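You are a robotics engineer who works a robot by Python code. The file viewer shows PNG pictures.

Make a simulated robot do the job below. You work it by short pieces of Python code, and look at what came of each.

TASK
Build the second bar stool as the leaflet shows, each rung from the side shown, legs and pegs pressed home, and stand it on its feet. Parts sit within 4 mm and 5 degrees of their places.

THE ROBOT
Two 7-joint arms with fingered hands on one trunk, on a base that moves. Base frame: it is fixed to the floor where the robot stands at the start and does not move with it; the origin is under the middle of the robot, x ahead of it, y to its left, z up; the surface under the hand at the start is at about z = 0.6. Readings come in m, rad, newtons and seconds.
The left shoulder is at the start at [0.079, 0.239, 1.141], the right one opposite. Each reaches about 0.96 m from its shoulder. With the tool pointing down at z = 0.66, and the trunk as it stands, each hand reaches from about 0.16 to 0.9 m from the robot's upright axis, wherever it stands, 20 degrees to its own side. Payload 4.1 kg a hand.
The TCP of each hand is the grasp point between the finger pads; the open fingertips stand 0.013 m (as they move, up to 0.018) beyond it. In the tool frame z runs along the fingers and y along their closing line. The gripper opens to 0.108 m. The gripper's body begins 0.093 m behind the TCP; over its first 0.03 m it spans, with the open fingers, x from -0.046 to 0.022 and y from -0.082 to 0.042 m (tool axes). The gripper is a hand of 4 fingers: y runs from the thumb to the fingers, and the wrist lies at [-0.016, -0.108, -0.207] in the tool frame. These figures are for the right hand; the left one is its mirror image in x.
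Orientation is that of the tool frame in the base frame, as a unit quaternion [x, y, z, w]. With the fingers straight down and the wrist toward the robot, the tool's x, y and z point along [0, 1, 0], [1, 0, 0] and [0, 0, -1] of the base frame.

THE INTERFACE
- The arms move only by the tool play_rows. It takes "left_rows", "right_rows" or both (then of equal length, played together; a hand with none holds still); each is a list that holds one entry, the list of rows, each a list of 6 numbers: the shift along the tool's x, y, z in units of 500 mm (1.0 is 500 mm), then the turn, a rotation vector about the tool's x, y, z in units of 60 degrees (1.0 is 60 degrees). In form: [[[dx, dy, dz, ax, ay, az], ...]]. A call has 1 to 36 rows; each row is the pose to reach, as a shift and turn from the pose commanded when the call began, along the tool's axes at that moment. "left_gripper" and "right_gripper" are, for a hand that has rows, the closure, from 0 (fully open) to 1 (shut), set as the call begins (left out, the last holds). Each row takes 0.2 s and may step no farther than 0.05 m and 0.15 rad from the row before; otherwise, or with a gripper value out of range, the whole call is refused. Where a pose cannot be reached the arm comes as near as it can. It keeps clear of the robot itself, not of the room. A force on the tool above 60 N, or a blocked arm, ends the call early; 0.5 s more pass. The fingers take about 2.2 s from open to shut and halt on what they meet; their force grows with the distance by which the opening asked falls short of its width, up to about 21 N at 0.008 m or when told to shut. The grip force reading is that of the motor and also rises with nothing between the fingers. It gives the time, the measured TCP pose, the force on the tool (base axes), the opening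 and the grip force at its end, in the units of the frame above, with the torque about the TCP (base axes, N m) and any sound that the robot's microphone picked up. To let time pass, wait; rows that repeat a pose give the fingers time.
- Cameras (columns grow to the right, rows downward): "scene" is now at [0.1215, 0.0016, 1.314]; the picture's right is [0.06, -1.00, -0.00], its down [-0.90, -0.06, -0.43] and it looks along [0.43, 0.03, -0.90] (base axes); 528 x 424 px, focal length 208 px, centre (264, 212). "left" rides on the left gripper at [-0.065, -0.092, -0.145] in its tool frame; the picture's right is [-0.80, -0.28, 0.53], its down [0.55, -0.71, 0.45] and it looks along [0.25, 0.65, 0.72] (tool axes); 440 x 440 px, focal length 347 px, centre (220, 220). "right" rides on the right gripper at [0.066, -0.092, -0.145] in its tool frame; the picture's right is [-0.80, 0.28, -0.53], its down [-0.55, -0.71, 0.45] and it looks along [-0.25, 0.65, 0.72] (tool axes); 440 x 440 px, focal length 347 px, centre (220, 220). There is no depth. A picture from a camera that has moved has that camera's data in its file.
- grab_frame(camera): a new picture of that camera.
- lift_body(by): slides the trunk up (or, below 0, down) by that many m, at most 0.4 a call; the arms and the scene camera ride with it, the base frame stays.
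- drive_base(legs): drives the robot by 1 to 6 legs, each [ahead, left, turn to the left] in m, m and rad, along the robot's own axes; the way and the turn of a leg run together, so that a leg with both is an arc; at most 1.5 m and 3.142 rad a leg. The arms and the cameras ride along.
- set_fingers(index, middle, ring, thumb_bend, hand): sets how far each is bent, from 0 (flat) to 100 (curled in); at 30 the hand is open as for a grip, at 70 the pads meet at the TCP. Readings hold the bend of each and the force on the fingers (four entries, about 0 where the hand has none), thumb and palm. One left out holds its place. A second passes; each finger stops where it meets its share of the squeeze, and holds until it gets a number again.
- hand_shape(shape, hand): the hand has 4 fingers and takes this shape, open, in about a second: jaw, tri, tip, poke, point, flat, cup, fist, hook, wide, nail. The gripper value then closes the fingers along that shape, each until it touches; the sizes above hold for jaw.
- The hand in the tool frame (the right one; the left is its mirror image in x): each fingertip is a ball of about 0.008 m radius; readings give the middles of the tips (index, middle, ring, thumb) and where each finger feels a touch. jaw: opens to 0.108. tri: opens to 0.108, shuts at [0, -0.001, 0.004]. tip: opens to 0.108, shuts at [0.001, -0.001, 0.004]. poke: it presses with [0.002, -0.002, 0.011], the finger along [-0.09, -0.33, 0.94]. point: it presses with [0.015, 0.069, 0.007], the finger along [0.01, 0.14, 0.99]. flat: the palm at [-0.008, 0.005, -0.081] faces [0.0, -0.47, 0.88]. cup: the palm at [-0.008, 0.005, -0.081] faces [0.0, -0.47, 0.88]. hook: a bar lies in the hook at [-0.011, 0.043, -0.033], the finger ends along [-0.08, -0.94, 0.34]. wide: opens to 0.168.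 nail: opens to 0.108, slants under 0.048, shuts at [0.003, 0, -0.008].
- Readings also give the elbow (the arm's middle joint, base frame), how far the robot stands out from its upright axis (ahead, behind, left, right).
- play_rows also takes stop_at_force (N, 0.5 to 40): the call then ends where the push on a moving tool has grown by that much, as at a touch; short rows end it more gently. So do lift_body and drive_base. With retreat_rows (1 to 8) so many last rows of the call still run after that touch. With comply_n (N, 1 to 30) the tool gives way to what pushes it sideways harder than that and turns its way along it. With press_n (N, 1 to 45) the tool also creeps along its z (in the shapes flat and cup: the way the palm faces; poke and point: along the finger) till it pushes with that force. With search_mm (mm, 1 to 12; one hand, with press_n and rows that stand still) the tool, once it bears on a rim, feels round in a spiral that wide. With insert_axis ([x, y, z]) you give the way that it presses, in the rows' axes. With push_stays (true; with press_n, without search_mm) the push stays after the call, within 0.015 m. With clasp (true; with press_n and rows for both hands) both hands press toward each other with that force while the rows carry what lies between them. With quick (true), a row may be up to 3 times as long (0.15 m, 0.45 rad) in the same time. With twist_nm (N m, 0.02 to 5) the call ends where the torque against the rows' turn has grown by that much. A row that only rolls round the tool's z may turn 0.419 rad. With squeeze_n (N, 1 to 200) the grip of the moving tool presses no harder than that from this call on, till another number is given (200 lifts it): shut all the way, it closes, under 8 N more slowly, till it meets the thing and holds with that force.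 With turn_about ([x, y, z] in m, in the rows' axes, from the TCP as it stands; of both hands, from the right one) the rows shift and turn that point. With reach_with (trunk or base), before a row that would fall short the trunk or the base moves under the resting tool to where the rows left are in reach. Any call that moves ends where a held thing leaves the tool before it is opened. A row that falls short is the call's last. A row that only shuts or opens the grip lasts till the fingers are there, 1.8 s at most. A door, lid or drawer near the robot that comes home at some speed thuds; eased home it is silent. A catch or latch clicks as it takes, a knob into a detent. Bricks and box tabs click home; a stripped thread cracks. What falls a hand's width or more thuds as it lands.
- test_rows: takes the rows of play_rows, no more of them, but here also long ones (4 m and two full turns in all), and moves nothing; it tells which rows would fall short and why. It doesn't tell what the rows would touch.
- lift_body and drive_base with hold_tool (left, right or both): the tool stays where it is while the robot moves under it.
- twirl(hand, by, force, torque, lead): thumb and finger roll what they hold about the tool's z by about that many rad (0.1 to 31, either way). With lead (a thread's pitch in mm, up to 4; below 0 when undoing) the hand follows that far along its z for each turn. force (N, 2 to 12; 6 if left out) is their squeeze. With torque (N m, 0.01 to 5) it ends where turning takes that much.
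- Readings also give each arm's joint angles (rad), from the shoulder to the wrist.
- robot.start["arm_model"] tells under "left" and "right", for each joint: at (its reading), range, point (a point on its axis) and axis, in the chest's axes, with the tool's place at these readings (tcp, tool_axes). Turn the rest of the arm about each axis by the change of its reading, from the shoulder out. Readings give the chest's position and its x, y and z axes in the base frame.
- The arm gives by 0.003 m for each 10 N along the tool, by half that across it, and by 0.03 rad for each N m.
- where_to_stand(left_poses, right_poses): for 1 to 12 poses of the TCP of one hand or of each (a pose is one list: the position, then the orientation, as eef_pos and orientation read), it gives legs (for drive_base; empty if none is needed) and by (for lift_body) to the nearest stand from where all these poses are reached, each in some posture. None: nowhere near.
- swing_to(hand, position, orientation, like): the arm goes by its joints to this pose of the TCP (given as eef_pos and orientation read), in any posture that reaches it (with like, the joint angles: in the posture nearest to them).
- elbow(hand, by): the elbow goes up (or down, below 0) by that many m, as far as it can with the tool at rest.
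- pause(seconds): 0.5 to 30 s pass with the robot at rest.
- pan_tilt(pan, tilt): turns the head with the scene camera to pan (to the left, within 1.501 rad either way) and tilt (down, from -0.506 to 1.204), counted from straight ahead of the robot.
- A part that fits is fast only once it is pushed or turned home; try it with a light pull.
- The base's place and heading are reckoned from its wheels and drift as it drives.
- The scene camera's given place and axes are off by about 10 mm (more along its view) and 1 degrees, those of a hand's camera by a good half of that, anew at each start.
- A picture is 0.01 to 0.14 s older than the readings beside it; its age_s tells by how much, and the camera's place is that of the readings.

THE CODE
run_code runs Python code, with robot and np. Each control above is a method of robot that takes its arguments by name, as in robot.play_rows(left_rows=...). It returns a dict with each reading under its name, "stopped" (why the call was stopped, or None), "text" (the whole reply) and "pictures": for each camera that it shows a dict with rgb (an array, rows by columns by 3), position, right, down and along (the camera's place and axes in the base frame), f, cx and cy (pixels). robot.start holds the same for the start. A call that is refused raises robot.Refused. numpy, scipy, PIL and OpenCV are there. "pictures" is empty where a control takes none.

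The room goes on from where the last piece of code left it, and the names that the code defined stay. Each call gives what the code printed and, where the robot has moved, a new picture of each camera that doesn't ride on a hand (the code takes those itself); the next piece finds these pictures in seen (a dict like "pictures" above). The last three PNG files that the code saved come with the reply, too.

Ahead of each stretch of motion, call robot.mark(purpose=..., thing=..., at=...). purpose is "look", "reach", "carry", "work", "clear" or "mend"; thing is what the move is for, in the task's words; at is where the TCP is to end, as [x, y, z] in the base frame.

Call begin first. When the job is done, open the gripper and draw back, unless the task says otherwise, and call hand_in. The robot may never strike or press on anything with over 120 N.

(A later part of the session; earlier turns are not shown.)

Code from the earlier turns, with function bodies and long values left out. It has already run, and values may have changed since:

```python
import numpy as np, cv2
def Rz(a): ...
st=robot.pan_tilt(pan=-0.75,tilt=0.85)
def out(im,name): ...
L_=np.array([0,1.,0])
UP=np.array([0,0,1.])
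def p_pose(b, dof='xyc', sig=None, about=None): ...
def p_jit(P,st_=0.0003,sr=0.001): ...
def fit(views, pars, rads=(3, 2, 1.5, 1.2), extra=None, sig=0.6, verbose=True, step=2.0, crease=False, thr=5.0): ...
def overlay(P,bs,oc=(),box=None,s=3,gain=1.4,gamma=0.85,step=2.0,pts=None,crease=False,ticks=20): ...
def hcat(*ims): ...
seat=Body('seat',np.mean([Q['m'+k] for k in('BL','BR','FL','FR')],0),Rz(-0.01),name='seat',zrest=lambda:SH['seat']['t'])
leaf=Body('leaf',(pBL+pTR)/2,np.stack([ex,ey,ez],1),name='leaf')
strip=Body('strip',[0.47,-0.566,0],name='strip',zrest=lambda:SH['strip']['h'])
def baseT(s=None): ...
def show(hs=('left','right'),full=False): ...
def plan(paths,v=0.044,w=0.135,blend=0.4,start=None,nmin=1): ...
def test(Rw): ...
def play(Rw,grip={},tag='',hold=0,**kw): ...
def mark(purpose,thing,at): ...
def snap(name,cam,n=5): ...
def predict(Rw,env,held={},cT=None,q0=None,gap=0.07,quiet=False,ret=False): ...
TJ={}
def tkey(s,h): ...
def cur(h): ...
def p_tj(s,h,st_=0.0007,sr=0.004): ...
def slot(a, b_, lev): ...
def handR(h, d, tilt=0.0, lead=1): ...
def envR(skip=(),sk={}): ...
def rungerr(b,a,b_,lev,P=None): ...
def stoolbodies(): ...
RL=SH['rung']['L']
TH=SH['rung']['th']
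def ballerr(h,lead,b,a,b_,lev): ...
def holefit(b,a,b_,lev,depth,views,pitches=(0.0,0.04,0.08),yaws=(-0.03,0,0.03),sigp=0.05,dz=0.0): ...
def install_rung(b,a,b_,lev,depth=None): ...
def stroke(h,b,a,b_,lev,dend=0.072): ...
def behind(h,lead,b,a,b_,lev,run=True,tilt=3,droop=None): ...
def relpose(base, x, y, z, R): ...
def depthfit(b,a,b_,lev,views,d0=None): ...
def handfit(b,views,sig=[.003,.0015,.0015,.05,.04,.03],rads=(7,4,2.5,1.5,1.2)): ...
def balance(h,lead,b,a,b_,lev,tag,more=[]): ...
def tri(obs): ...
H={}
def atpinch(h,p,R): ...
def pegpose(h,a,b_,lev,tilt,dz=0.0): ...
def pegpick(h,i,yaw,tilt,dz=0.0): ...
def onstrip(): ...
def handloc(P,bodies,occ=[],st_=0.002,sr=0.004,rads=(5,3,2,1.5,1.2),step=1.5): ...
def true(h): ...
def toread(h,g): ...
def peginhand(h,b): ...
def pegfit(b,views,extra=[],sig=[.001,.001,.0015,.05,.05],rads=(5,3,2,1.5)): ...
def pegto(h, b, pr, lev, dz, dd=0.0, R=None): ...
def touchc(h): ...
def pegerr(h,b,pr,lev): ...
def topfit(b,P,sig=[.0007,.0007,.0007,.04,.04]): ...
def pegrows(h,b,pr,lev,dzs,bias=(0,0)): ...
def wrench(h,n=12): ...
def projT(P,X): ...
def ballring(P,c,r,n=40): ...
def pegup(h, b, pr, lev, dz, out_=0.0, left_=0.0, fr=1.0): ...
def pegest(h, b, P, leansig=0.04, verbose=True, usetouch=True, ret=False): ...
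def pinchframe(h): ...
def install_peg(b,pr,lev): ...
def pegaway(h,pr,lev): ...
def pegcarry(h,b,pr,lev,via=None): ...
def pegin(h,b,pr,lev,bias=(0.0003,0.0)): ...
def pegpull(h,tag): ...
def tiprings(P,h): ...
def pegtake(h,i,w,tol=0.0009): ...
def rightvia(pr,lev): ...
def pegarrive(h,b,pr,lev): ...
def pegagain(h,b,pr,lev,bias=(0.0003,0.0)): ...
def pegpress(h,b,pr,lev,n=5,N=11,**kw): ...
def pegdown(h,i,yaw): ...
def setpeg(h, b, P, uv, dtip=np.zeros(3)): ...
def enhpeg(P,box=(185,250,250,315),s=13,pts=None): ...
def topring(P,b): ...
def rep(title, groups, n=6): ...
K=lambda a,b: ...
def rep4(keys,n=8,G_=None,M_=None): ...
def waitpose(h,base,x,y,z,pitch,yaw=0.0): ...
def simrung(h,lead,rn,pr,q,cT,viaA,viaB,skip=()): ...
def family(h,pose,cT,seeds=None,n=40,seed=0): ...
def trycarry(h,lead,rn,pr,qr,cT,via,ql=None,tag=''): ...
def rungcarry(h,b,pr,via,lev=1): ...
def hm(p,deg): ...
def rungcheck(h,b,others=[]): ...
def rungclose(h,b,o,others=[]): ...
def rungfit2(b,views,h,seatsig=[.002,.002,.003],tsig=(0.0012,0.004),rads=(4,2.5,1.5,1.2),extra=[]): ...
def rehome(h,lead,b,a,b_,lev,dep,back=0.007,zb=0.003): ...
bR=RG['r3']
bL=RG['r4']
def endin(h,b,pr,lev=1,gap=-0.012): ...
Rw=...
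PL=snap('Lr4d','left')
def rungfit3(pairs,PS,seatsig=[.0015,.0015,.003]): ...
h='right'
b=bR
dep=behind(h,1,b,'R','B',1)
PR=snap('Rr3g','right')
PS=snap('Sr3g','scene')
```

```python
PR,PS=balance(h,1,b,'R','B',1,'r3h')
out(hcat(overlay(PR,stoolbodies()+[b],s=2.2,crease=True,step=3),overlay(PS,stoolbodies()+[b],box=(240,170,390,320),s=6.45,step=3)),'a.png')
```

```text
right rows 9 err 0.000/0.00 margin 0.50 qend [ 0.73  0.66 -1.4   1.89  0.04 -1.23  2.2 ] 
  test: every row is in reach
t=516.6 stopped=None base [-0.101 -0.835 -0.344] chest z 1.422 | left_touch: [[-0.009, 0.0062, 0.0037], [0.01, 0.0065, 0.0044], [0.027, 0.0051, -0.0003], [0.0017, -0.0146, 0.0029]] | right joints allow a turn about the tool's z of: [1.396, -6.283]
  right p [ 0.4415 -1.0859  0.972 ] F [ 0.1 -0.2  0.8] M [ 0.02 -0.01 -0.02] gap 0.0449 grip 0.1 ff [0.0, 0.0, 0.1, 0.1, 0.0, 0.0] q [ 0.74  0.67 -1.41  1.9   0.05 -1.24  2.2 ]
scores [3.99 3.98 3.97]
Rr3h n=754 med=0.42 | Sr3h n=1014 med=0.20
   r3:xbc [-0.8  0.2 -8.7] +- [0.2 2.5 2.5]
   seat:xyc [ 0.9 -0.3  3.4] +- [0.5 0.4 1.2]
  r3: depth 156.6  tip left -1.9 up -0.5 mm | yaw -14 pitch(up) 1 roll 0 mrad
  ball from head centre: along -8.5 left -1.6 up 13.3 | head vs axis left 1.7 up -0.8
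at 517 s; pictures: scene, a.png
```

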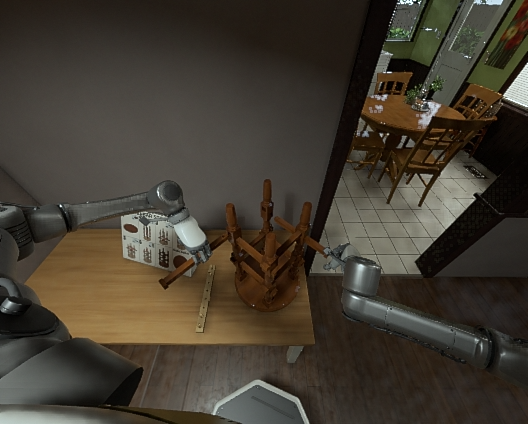

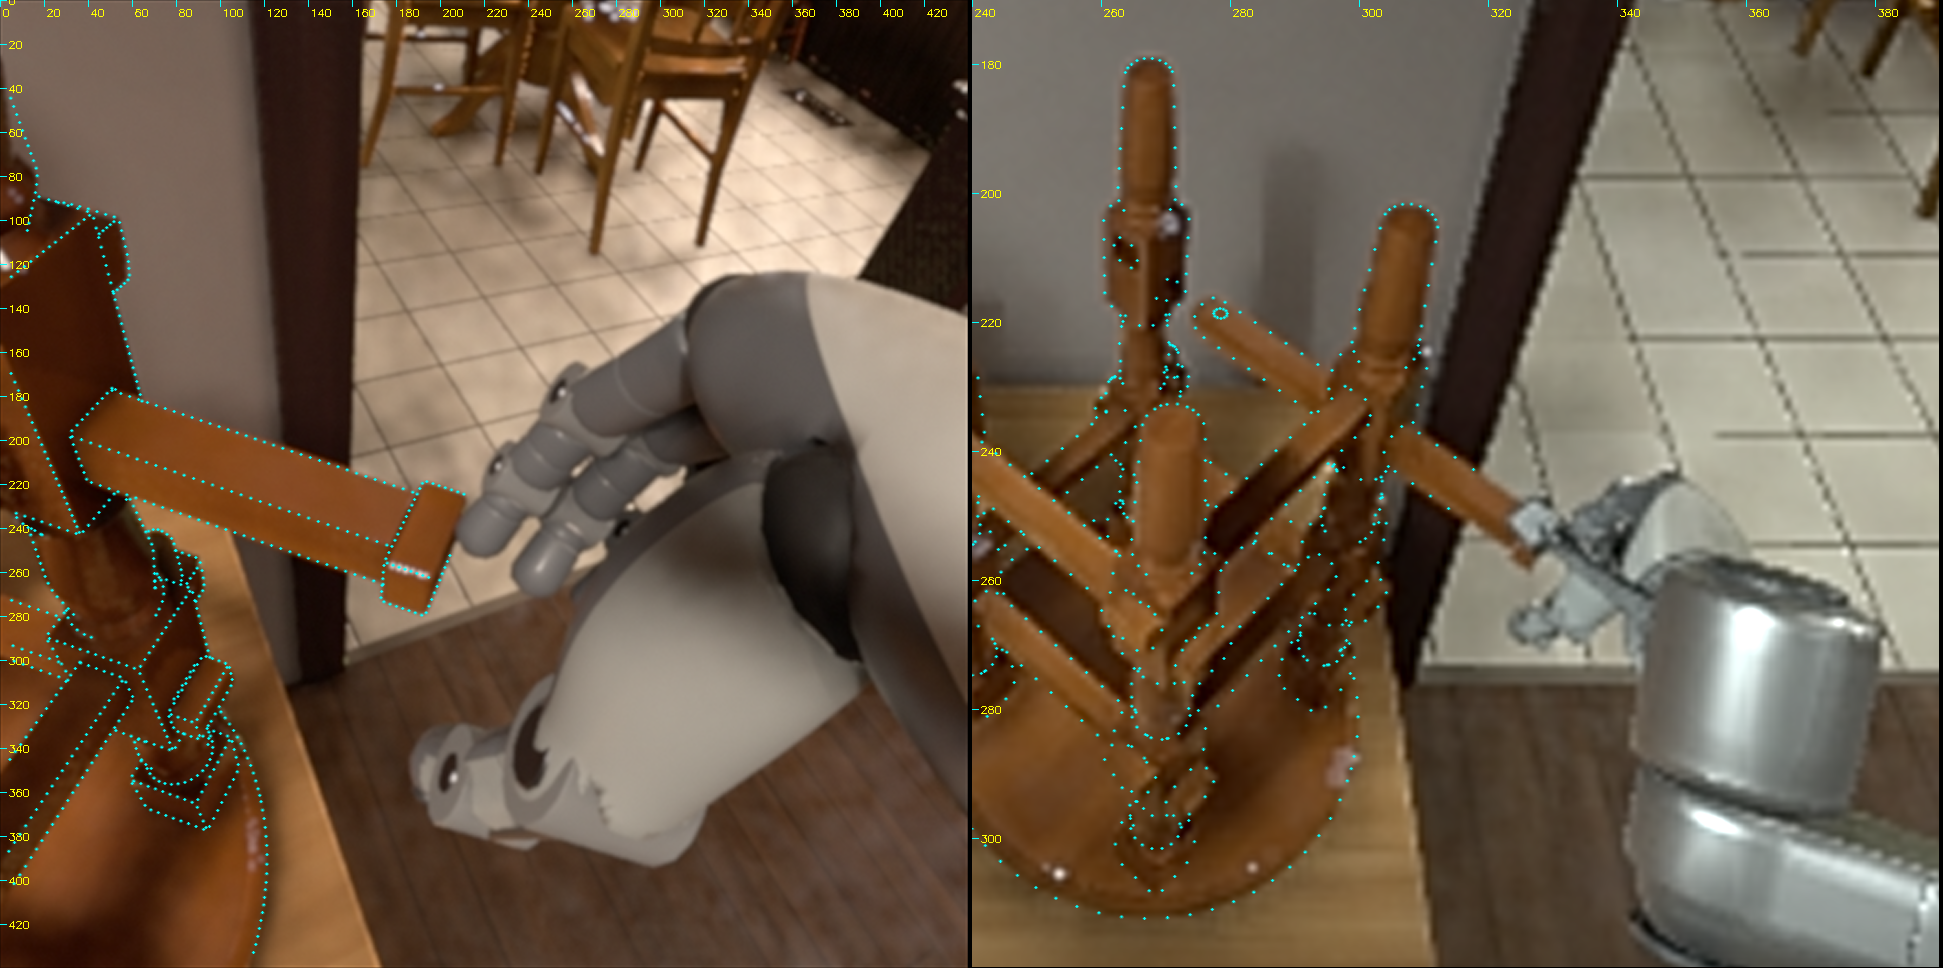

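```python
def home2(h,lead,b,a,b_,lev,up=0.003):
    e,d=slot(a,b_,lev); y=np.cross(UP,d); p,R=b.pose(); back=p-R[:,0]*TH; tipv=np.array(st[h+'_fingertips'][2 if lead<0 else 0]); c=cur(h); tp,tR=true(h); ball=tp+tR@tipv
    x0=(back-e)@d; y0=(back-e)@y; yb=(ball-e)@y; zt=0.009+up
    def gpose(depth,yy,z):
        off=np.sqrt(0.008**2-np.clip(z-0.009,0,0.007)**2); return c[0]+(e+d*(depth-RL-TH-off)+y*yy+UP*z-ball),c[1]
    d0=x0+RL+TH; yb0=y0+np.clip(yb-y0,-0.002,0.002)
    rw=[gpose(d0-0.001,yb0,zt),gpose(d0+0.008,yb0-y0*0.4,zt),gpose(0.180,yb0-y0,zt)]
    rw+=[gpose(x,yb0-y0,z) for x,z in ((0.19,zt),(0.205,zt-0.002),(0.22,0.007),(0.235,0.005),(0.245,0.004),(RL+0.001,0.004),(RL+0.005,0.004))]
    predict({h:rw},envR((b.name,)),H,gap=0.044)
    mark('work','rung pushed through the second leg to its head',rw[-2][0])
    play({h:rw},tag='push2 '+b.name,stop_at_force=4.5); show((h,))
    P=snap('home'+b.name,h); handloc(P,stoolbodies(),[b]); tp,tR=true(h); r=tp+tR@tipv-e; dep=r@d+np.sqrt(0.008**2-np.clip(r[2]-0.009,0,0.007)**2)+RL+TH
    print('  ball along %.1f left %.1f up %.1f'%(r@d*1000,r@y*1000,r[2]*1000),'-> depth %.4f'%dep); return dep,P
dep,PR=home2(h,1,b,'R','B',1)
PS=snap('Sr3i','scene'); dep2=depthfit(b,'R','B',1,[PR,PS],d0=min(dep,RL))
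out(hcat(overlay(PR,stoolbodies()+[b],s=2.2,crease=True,step=3),overlay(PS,stoolbodies()+[b],box=(220,170,370,320),s=6.45,step=3)),'a.png')
```

```text
right rows 10 err 0.000/0.00 margin 0.63 qend [ 0.83  0.42 -1.41  1.63  0.1  -1.23  2.2 ] FL:cam@9=0.038 FR:fing@9=0.006 FR1:fing@9=0.024
t=521.6 stopped=stopped in row 10 (right hand): the force on the tool changed by as much as was asked; the commanded pose now lies on the row's line, as far along as the tool got base [-0.101 -0.835 -0.344] chest z 1.423 | left_touch: [[-0.0081, 0.0061, 0.0042], [0.011, 0.0059, 0.0039], [0.0272, 0.0056, -0.0008], [0.0007, -0.0143, 0.0025]] | right_touch: [[0.0122, 0.0309, 0.0128], None, None, None] | right joints allow a turn about the tool's z of: [1.92, -6.283] | stopped in row 10 (right hand): the force on the tool changed by as much as was asked; the commanded pose now lies on the row's line, as far along as the tool got
  right p [ 0.5055 -1.0182  0.9605] F [-1.  -1.8  0.2] M [-0.01  0.04 -0.05] gap 0.044 grip 0.1 ff [1.8, 0.1, 0.1, 0.1, 0.1, 0.0] q [ 0.82  0.44 -1.4   1.65  0.09 -1.24  2.19]
homer3 n=1216 med=0.41
  tool correction [ 1.6  2.3  0.4  3.2 -1.2 -0.7]
  ball along -20.7 left -3.4 up 1.2 -> depth 0.2509
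homer3 n=985 med=0.34 | Sr3i n=906 med=0.21
   r3:xyz [-0.9 -0.  -0.6] +- [0.1 0.3 0.3]
   seat:xyc [-0.7  0.2 -2.8] +- [0.5 0.4 1.3]
  r3: depth 249.6  tip left -0.0 up -1.2 mm | yaw -0 pitch(up) 0 roll 0 mrad
at 522 s; pictures: scene, a.png
```

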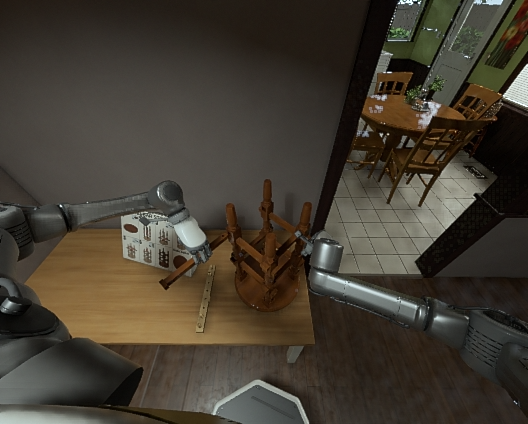

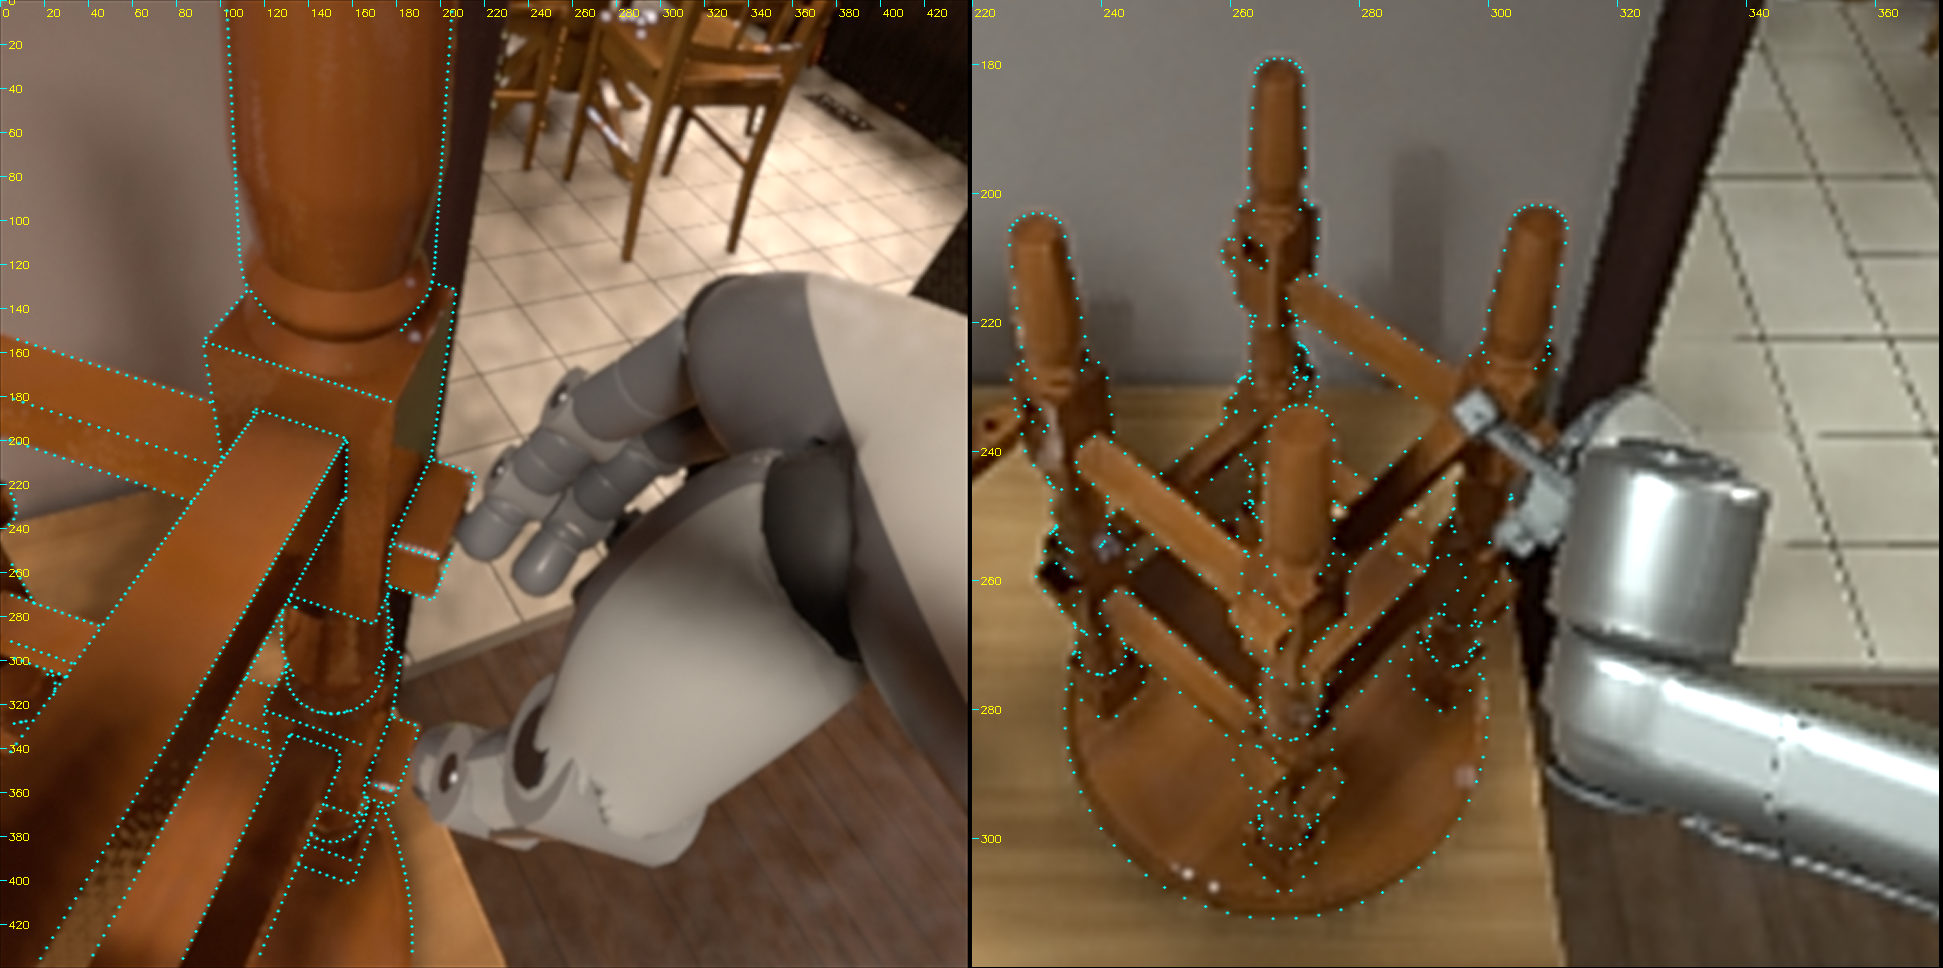

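```python
install_rung(b,'R','B',1,dep2)
bC=baseT(); c=cur('right'); e,d=slot('R','B',1)
wR=relpose(bC,0.39,-0.26,0.925,handR('right',Rz(np.radians(10))@L_,np.radians(30),1))
Rw=plan({'right':[(c[0]-d*0.05,c[1]),wR]}); predict(Rw,envR(),H,gap=0.044); test(Rw)
mark('clear','rung',wR[0]); play(Rw,tag='right back'); show()
h='left'; b=bL
PL=snap('Lr4d2','left'); PS=snap('Sr4d2','scene'); handfit(b,[PL],sig=[.001,.001,.001,.03,.03,.03]); rungfit2(b,[PL,PS],h,seatsig=[.001,.001,.002],extra=[strip]); rungerr(b,'L','B',1)
out(overlay(PL,stoolbodies()+[b],box=(0,310,180,440),s=7,crease=True,step=3,gain=2),'a.png')
```

```text
right rows 11 err 0.000/0.00 margin 0.48 qend [ 0.12  1.28 -1.16  1.93 -0.61 -0.14  2.21] FL:cam@0=0.052 FR:fing@0=0.029 FR1:fing@0=0.043 RB1:fing@0=0.015
  test: every row is in reach
t=525.0 stopped=None base [-0.101 -0.835 -0.344] chest z 1.423 | left_touch: [[-0.0086, 0.0058, 0.0037], [0.0092, 0.0057, 0.004], [0.027, 0.0042, -0.0004], [0.0011, -0.014, 0.0015]] | right joints allow a turn about the tool's z of: [2.269, -6.283]
  left p [ 0.429  -0.6278  0.9998] F [-0.6 -0.1  0. ] M [ 0.01 -0.05 -0.02] gap 0.0135 grip 21.0 ff [9.9, 6.0, 2.0, 0.0, 17.8, 0.0] q [ 0.39  1.24 -0.78  1.55 -1.21  1.31  1.26]
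  right p [ 0.1805 -1.2093  0.9254] F [0.6 0.4 0.8] M [ 0.   -0.02  0.03] gap 0.0439 grip 0.0 ff [0.0, 0.0, 0.1, 0.0, 0.1, 0.0] q [ 0.12  1.27 -1.16  1.95 -0.56 -0.16  2.17]
Lr4d2 n=511 med=0.17
   r4:xyzabc [  0.2  -0.3  -0.6  22.4  -0.6 -11.4] +- [0.1 0.1 0.1 2.1 1.7 1. ]
r4 in hand [-0.0027 -0.0038  0.0051] axis [ 0.9994 -0.0334  0.0008] side [-0.0334 -0.9992 -0.0205]
Lr4d2 n=975 med=0.21 | Sr4d2 n=1186 med=0.20
   r4:xyzabc [ 0.  -0.  -0.   0.3  0.1 -0.1] +- [0.1 0.1 0.1 2.1 1.4 0.8]
   seat:xyc [ 0.6 -1.   0.8] +- [0.3 0.2 0.9]
  tool corr [ 1.5  0.2 -1.   0.7 -2.2 -0.8]
  r4: depth -10.5  tip left 3.2 up 0.4 mm | yaw 16 pitch(up) 2 roll 32 mrad
at 525 s; pictures: scene, a.png
```

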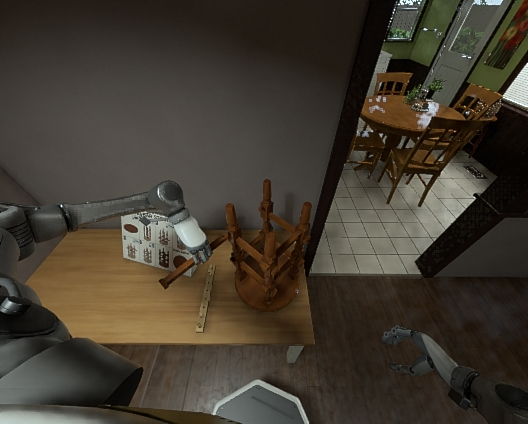

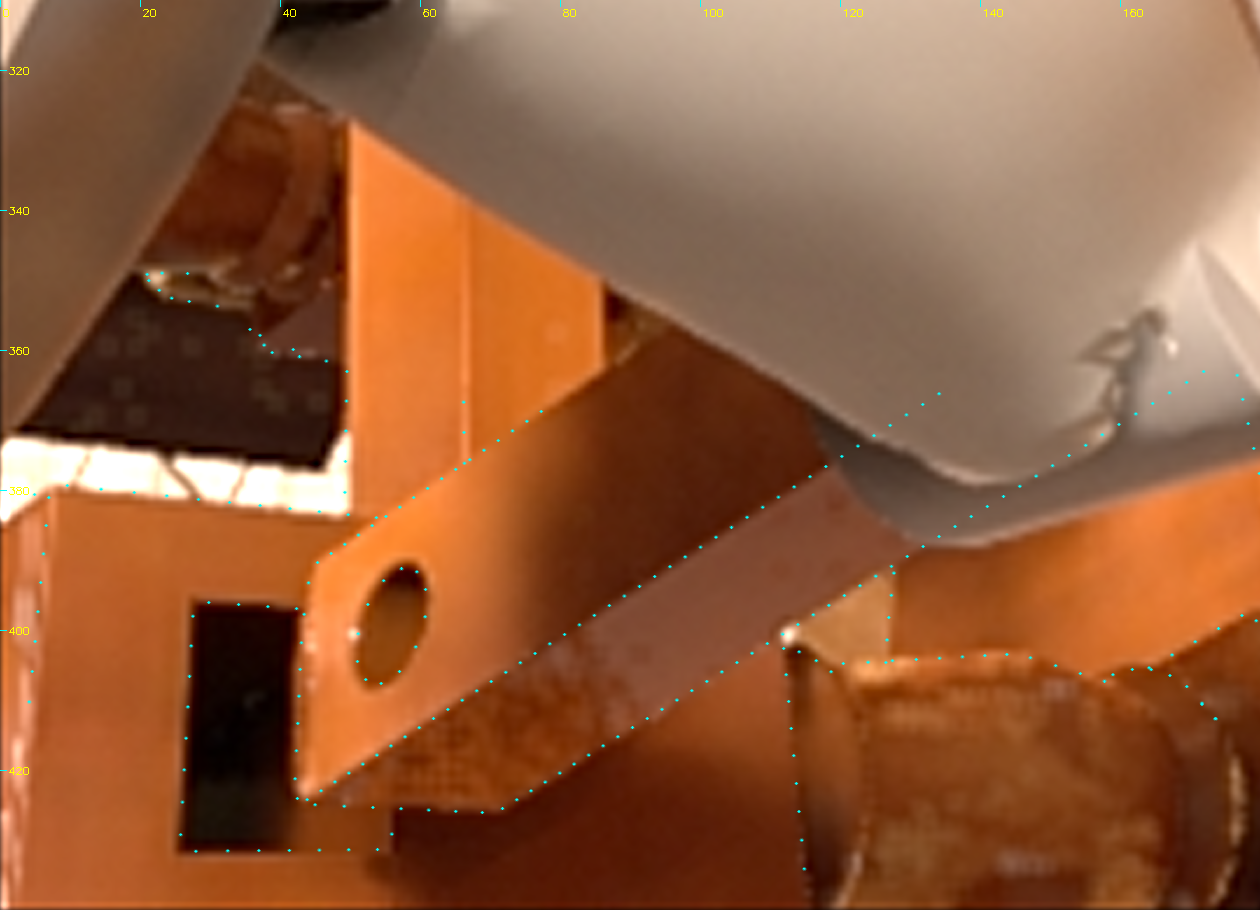

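```python
stroke(h,b,'L','B',1,0.072)
PL=snap('Lr4e','left'); PS=snap('Sr4e','scene'); handfit(b,[PL],sig=[.001,.001,.001,.03,.03,.03]); rungfit2(b,[PL,PS],h,seatsig=[.001,.001,.002],extra=[strip]); rungerr(b,'L','B',1)
out(hcat(overlay(PL,stoolbodies()+[b],s=2.2,crease=True,step=3),overlay(PS,stoolbodies()+[b],box=(160,160,320,320),s=6.05,step=3)),'a.png')
```

```text
r4: depth -10.5  tip left 3.2 up 0.4 mm | yaw 16 pitch(up) 2 roll 32 mrad
  left rows 8 err 0.000/0.00 margin 0.59 qend [ 0.58  1.06 -0.84  1.31 -1.23  1.42  1.26] BL:palm@7=0.012 FL1:fing@7=0.042
t=529.0 stopped=None base [-0.101 -0.835 -0.344] chest z 1.422 | left_touch: [[-0.0072, 0.0051, 0.0041], [0.01, 0.0054, 0.0042], [0.0271, 0.0047, -0.0003], [0.0012, -0.0151, 0.0022]] | left joints allow a turn about the tool's z of: [5.76, -1.396]
  left p [ 0.4901 -0.6842  0.9997] F [-0.1  0.6 -0.8] M [ 0.03 -0.04 -0.02] gap 0.0136 grip 20.6 ff [9.5, 5.9, 2.6, 0.0, 17.7, 0.0] q [ 0.58  1.07 -0.84  1.32 -1.22  1.42  1.25]
  r4: depth 71.3  tip left 1.0 up -1.6 mm | yaw -3 pitch(up) -4 roll -2 mrad
Lr4e n=434 med=0.13
   r4:xyzabc [ 0.3 -0.5 -0.4 -4.9 -6.1  3.1] +- [0.1 0.1 0.1 2.3 1.7 1. ]
r4 in hand [-0.0024 -0.0043  0.0047] axis [ 0.9995 -0.0304  0.0069] side [-0.0302 -0.9994 -0.0161]
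Lr4e n=1118 med=0.23 | Sr4e n=1155 med=0.22
   r4:xyzabc [-0.1  0.1  0.   0.7  0.8  0.5] +- [0.1 0.1 0.1 2.3 1.5 0.9]
   seat:xyc [-0.2  0.1  0. ] +- [0.5 0.3 1. ]
  tool corr [ 1.8  1.6 -1.7  1.7 -0.4 -4.2]
  r4: depth 73.5  tip left -0.1 up -0.3 mm | yaw -2 pitch(up) -9 roll -4 mrad
at 529 s; pictures: scene, a.png
```

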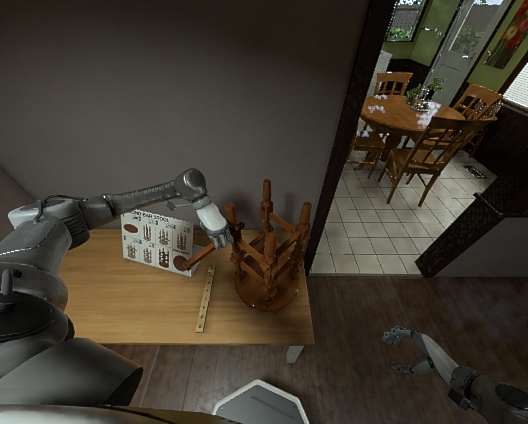

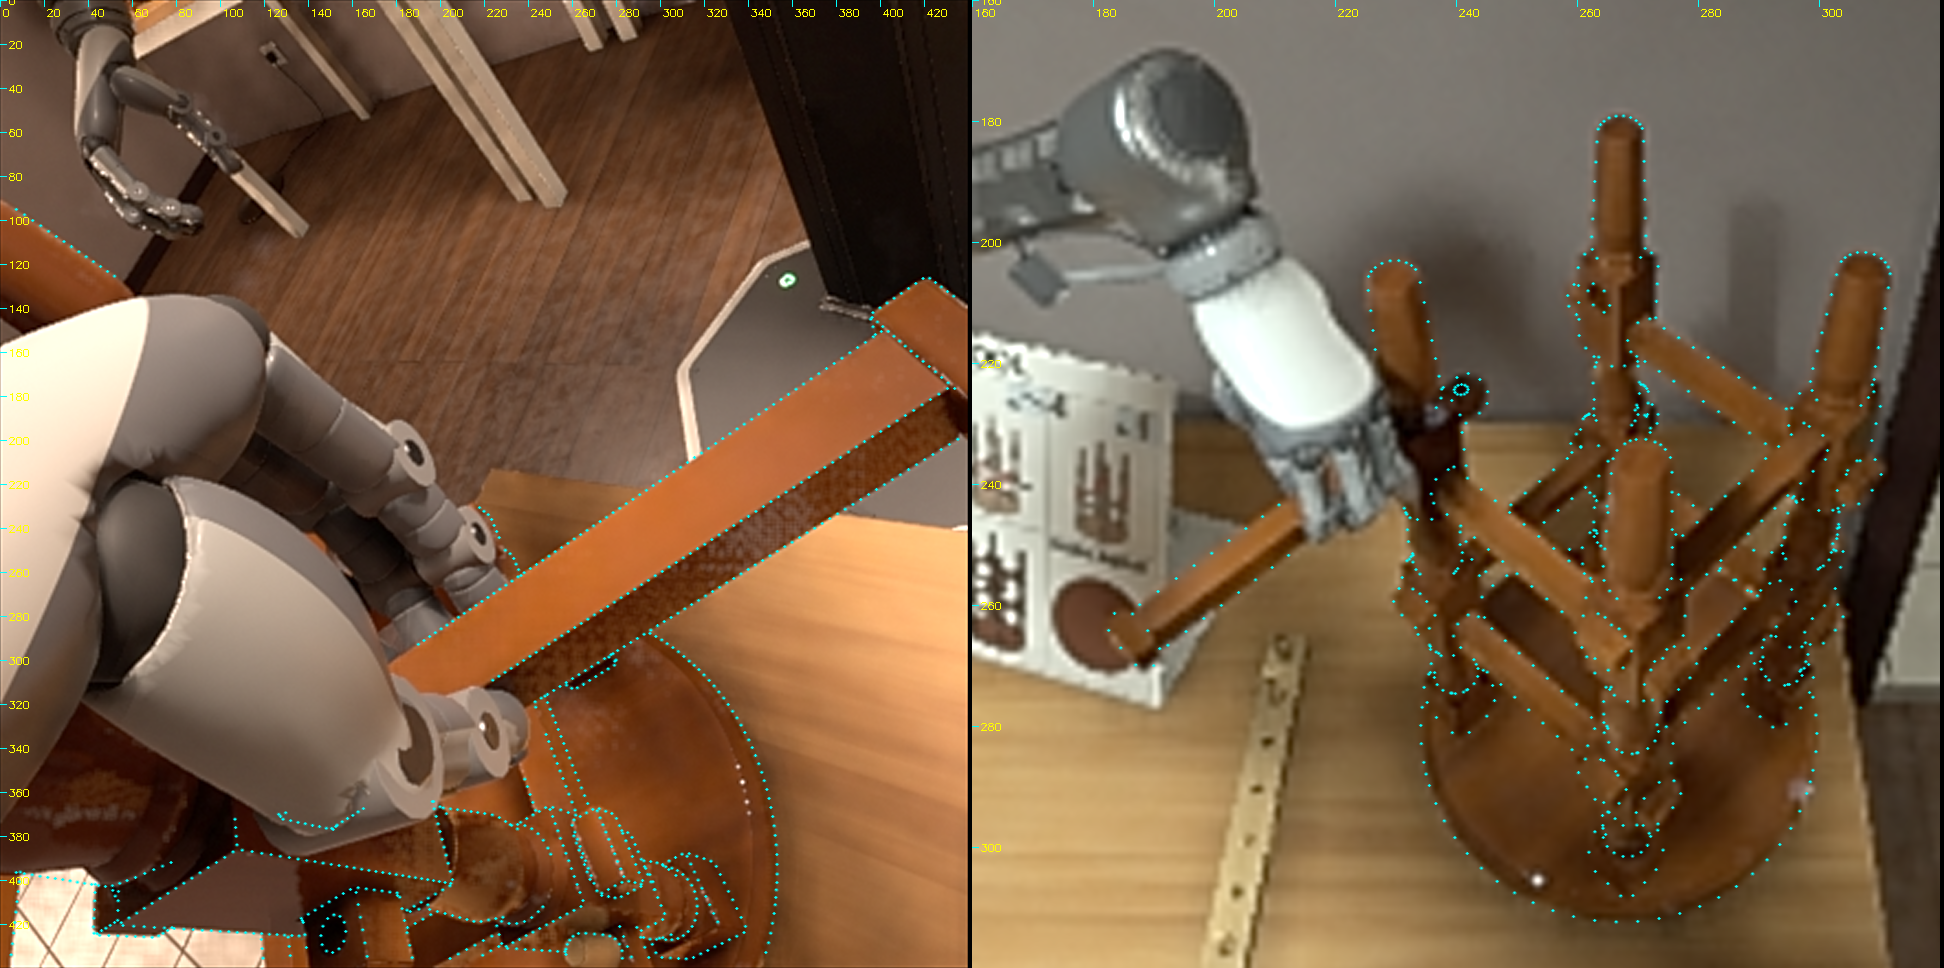

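```python
dep=behind(h,-1,b,'L','B',1); H.pop(h,None)
PL=snap('Lr4g','left'); PS=snap('Sr4g','scene')
holefit(b,'L','B',1,dep,[PL,PS]); ballerr(h,-1,b,'L','B',1)
out(hcat(overlay(PL,stoolbodies()+[b],s=2.2,crease=True,step=3),overlay(PS,stoolbodies()+[b],box=(140,160,300,320),s=6.05,step=3)),'a.png')
```

```text
r4: depth 73.5  tip left -0.1 up -0.3 mm | yaw -2 pitch(up) -9 roll -4 mrad
  left rows 9 err 0.000/0.00 margin 0.58 qend [ 0.12  1.39 -0.7   1.59 -1.1   1.2   1.02] BL:palm@0=0.011 FL1:fing@0=0.041
  test: every row is in reach
t=532.5 stopped=None base [-0.101 -0.835 -0.344] chest z 1.424 | left joints allow a turn about the tool's z of: [3.491, -3.84]
  left p [ 0.386  -0.5437  0.9812] F [ 0.5  1.1 -1.2] M [-0.   -0.01 -0.04] gap 0.043 grip 0.0 ff [0.0, 0.0, 0.0, 0.1, 0.1, 0.0] q [ 0.11  1.4  -0.7   1.6  -1.1   1.19  1.01]
scores [4.26 4.26 4.26 4.26 4.26 4.26 4.26 4.26 3.86]
Lr4g n=419 med=0.29 | Sr4g n=1098 med=0.20
   r4:xbc [-0.2  4.9  4.7] +- [0.8 2.7 2.2]
   seat:xyc [-0.1  0.4  0. ] +- [0.5 0.5 1.2]
  r4: depth 71.1  tip left -0.5 up 1.4 mm | yaw -10 pitch(up) 26 roll 1 mrad
  ball from head centre: along -13.0 left -2.9 up -7.2 | head vs axis left 2.1 up -5.4
at 533 s; pictures: scene, a.png
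```

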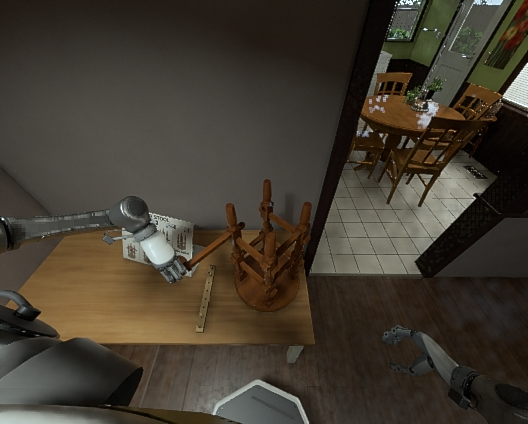

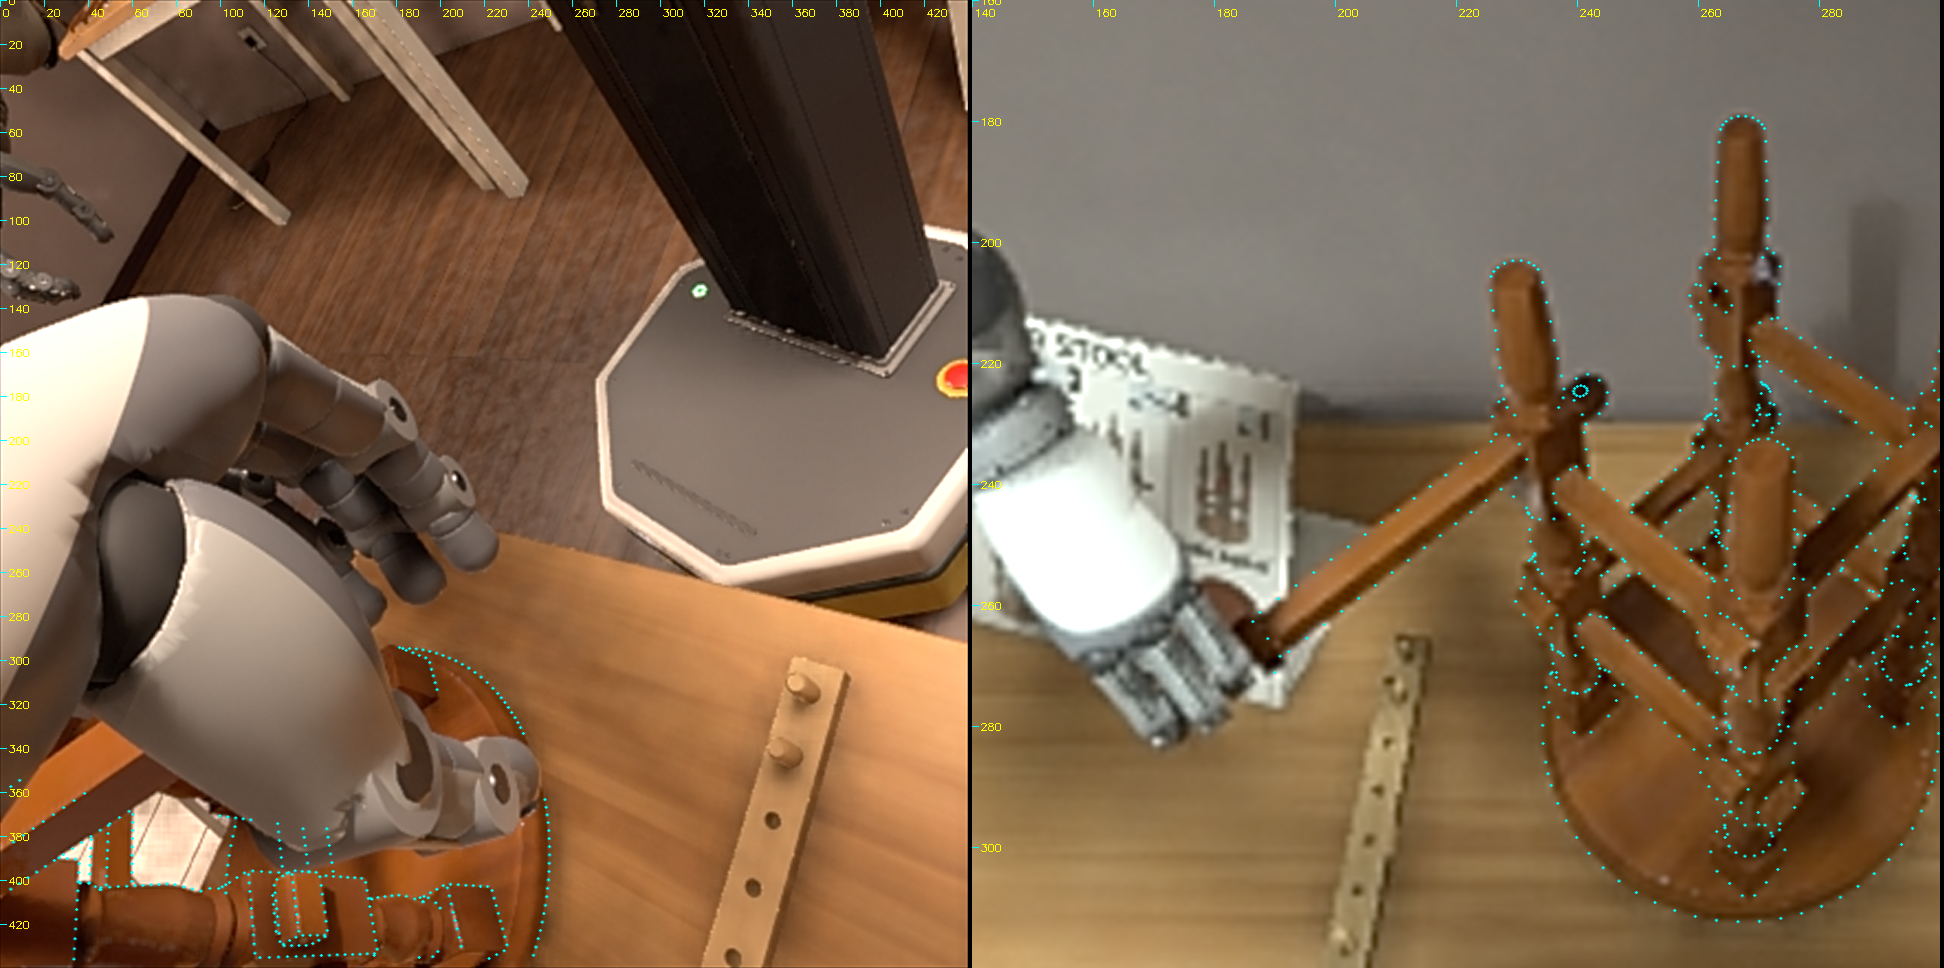

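```python
PL,PS=balance(h,-1,b,'L','B',1,'r4h')
out(hcat(overlay(PL,stoolbodies()+[b],s=2.2,crease=True,step=3),overlay(PS,stoolbodies()+[b],box=(170,170,300,300),s=7.45,step=3)),'a.png')
```

```text
left rows 9 err 0.000/0.00 margin 0.81 qend [ 0.08  1.29 -0.57  1.58 -1.02  1.03  0.78] 
  test: every row is in reach
t=537.6 stopped=None base [-0.101 -0.835 -0.344] chest z 1.424 | left joints allow a turn about the tool's z of: [3.142, -4.189]
  left p [ 0.458  -0.6062  0.9983] F [-0.3 -0.1 -0.1] M [-0.01 -0.   -0.01] gap 0.0434 grip 0.1 ff [0.0, 0.0, 0.0, 0.0, 0.1, 0.1] q [ 0.08  1.3  -0.57  1.58 -1.01  1.03  0.78]
scores [4.02 4.02 4.02]
Lr4h n=1526 med=0.31 | Sr4h n=1097 med=0.21
   r4:xbc [  1.5  -2.4 -15. ] +- [0.3 1.2 1.3]
   seat:xyc [ 0.5  0.7 -1.1] +- [0.5 0.4 1.2]
  r4: depth 160.3  tip left -3.4 up -1.1 mm | yaw -24 pitch(up) -3 roll 0 mrad
  ball from head centre: along -10.7 left -2.6 up 14.4 | head vs axis left 3.0 up -0.3
at 538 s; pictures: scene, a.png
```

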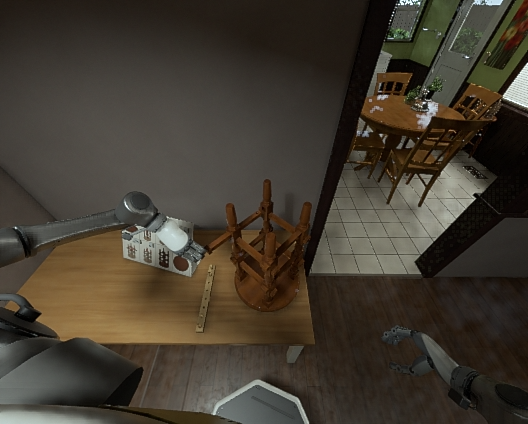

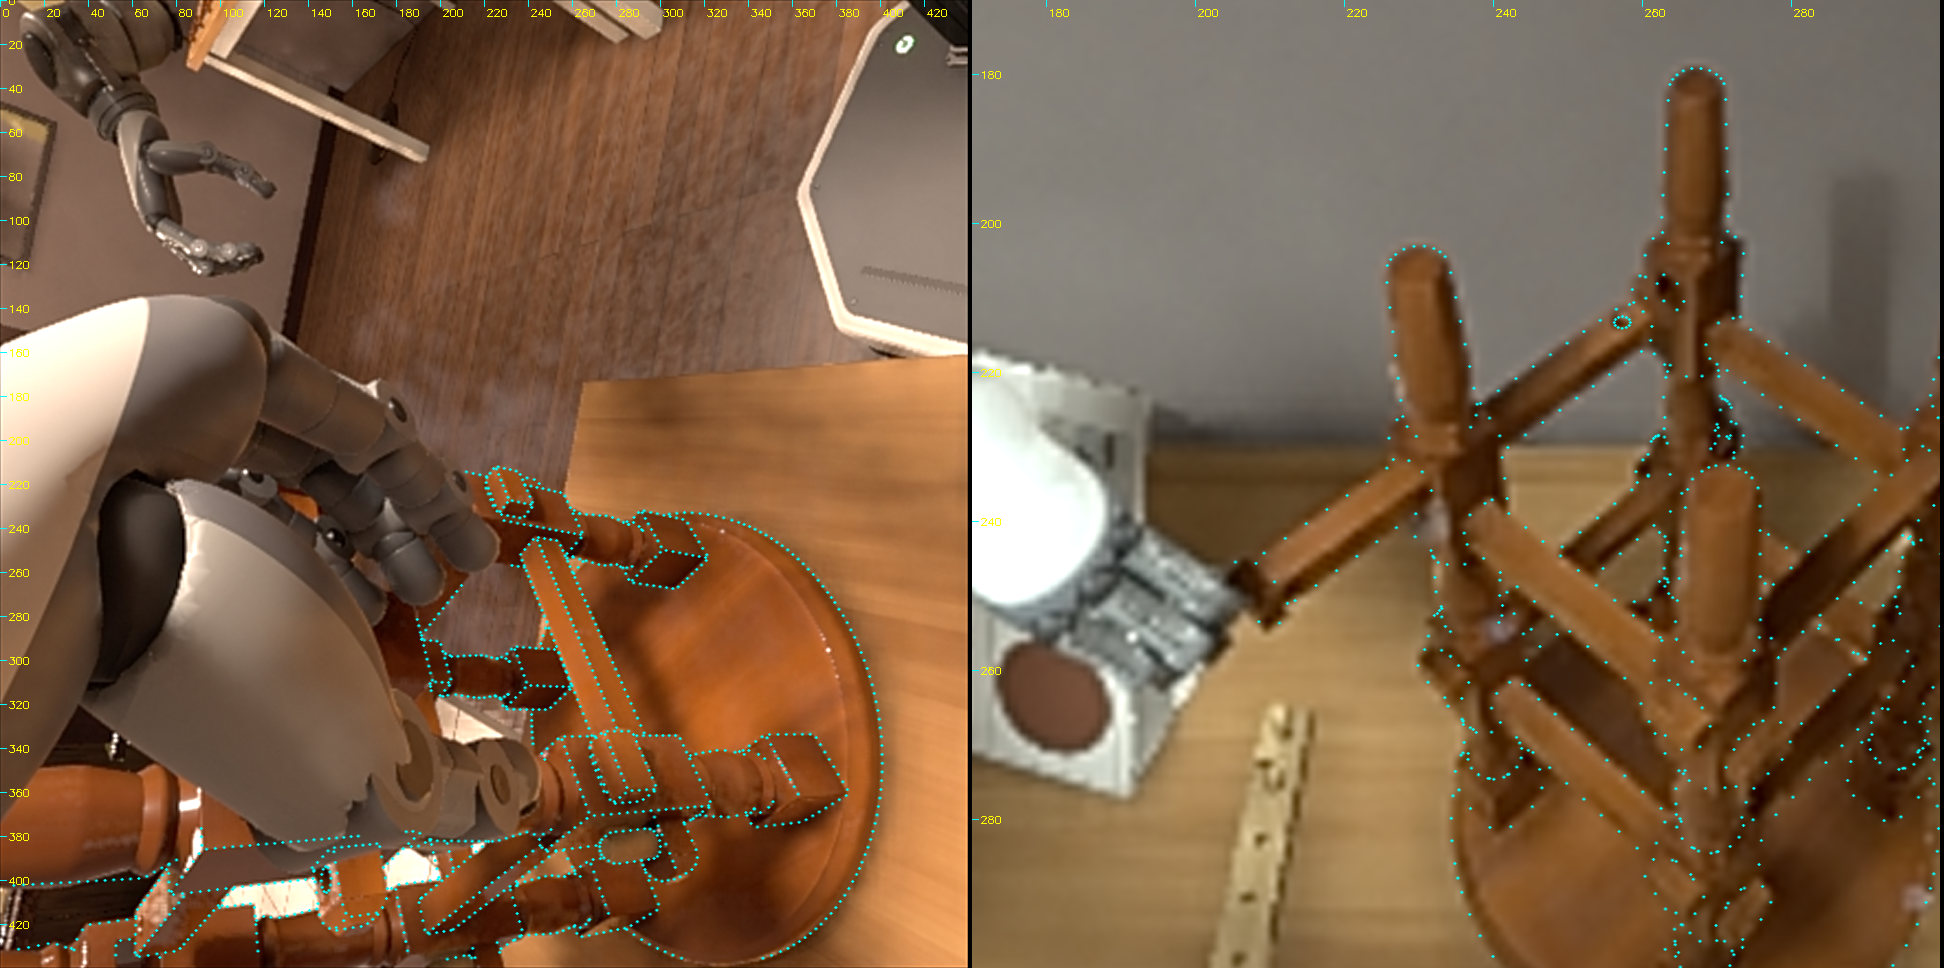

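```python
dep,PL=home2(h,-1,b,'L','B',1)
PS=snap('Sr4i','scene'); dep2=depthfit(b,'L','B',1,[PL,PS],d0=min(dep,RL))
out(hcat(overlay(PL,stoolbodies()+[b],s=2.2,crease=True,step=3),overlay(PS,stoolbodies()+[b],box=(180,170,310,300),s=7.45,step=3)),'a.png')
```

```text
left rows 10 err 0.000/0.00 margin 0.90 qend [ 0.37  1.12 -0.69  1.37 -1.11  1.1   0.87] BL:fing@9=0.003 FL1:fing@9=0.024
t=542.4 stopped=stopped in row 10 (left hand): the force on the tool changed by as much as was asked; the commanded pose now lies on the row's line, as far along as the tool got base [-0.101 -0.835 -0.344] chest z 1.424 | left_touch: [None, None, [0.0316, 0.0289, 0.0073], None] | left joints allow a turn about the tool's z of: [3.316, -4.189] | stopped in row 10 (left hand): the force on the tool changed by as much as was asked; the commanded pose now lies on the row's line, as far along as the tool got
  left p [ 0.5233 -0.6709  0.9859] F [-2.   1.9 -0.1] M [ 0.05 -0.03 -0.03] gap 0.0434 grip 0.1 ff [0.1, 0.1, 2.5, 0.0, 0.0, 0.1] q [ 0.35  1.13 -0.69  1.39 -1.1   1.09  0.86]
homer4 n=2507 med=0.35
  tool correction [ 0.6 -0.6 -0.5  1.1 -2.5  1.1]
  ball along -21.6 left -1.8 up 2.3 -> depth 0.2500
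homer4 n=1963 med=0.32 | Sr4i n=1037 med=0.20
   r4:xyz [0.1 0.1 0.3] +- [0.5 0.2 0.2]
   seat:xyc [-0.3 -0.1  1.4] +- [0.5 0.4 1.2]
  r4: depth 250.1  tip left 0.1 up -0.3 mm | yaw 0 pitch(up) 0 roll 0 mrad
at 542 s; pictures: scene, a.png
```

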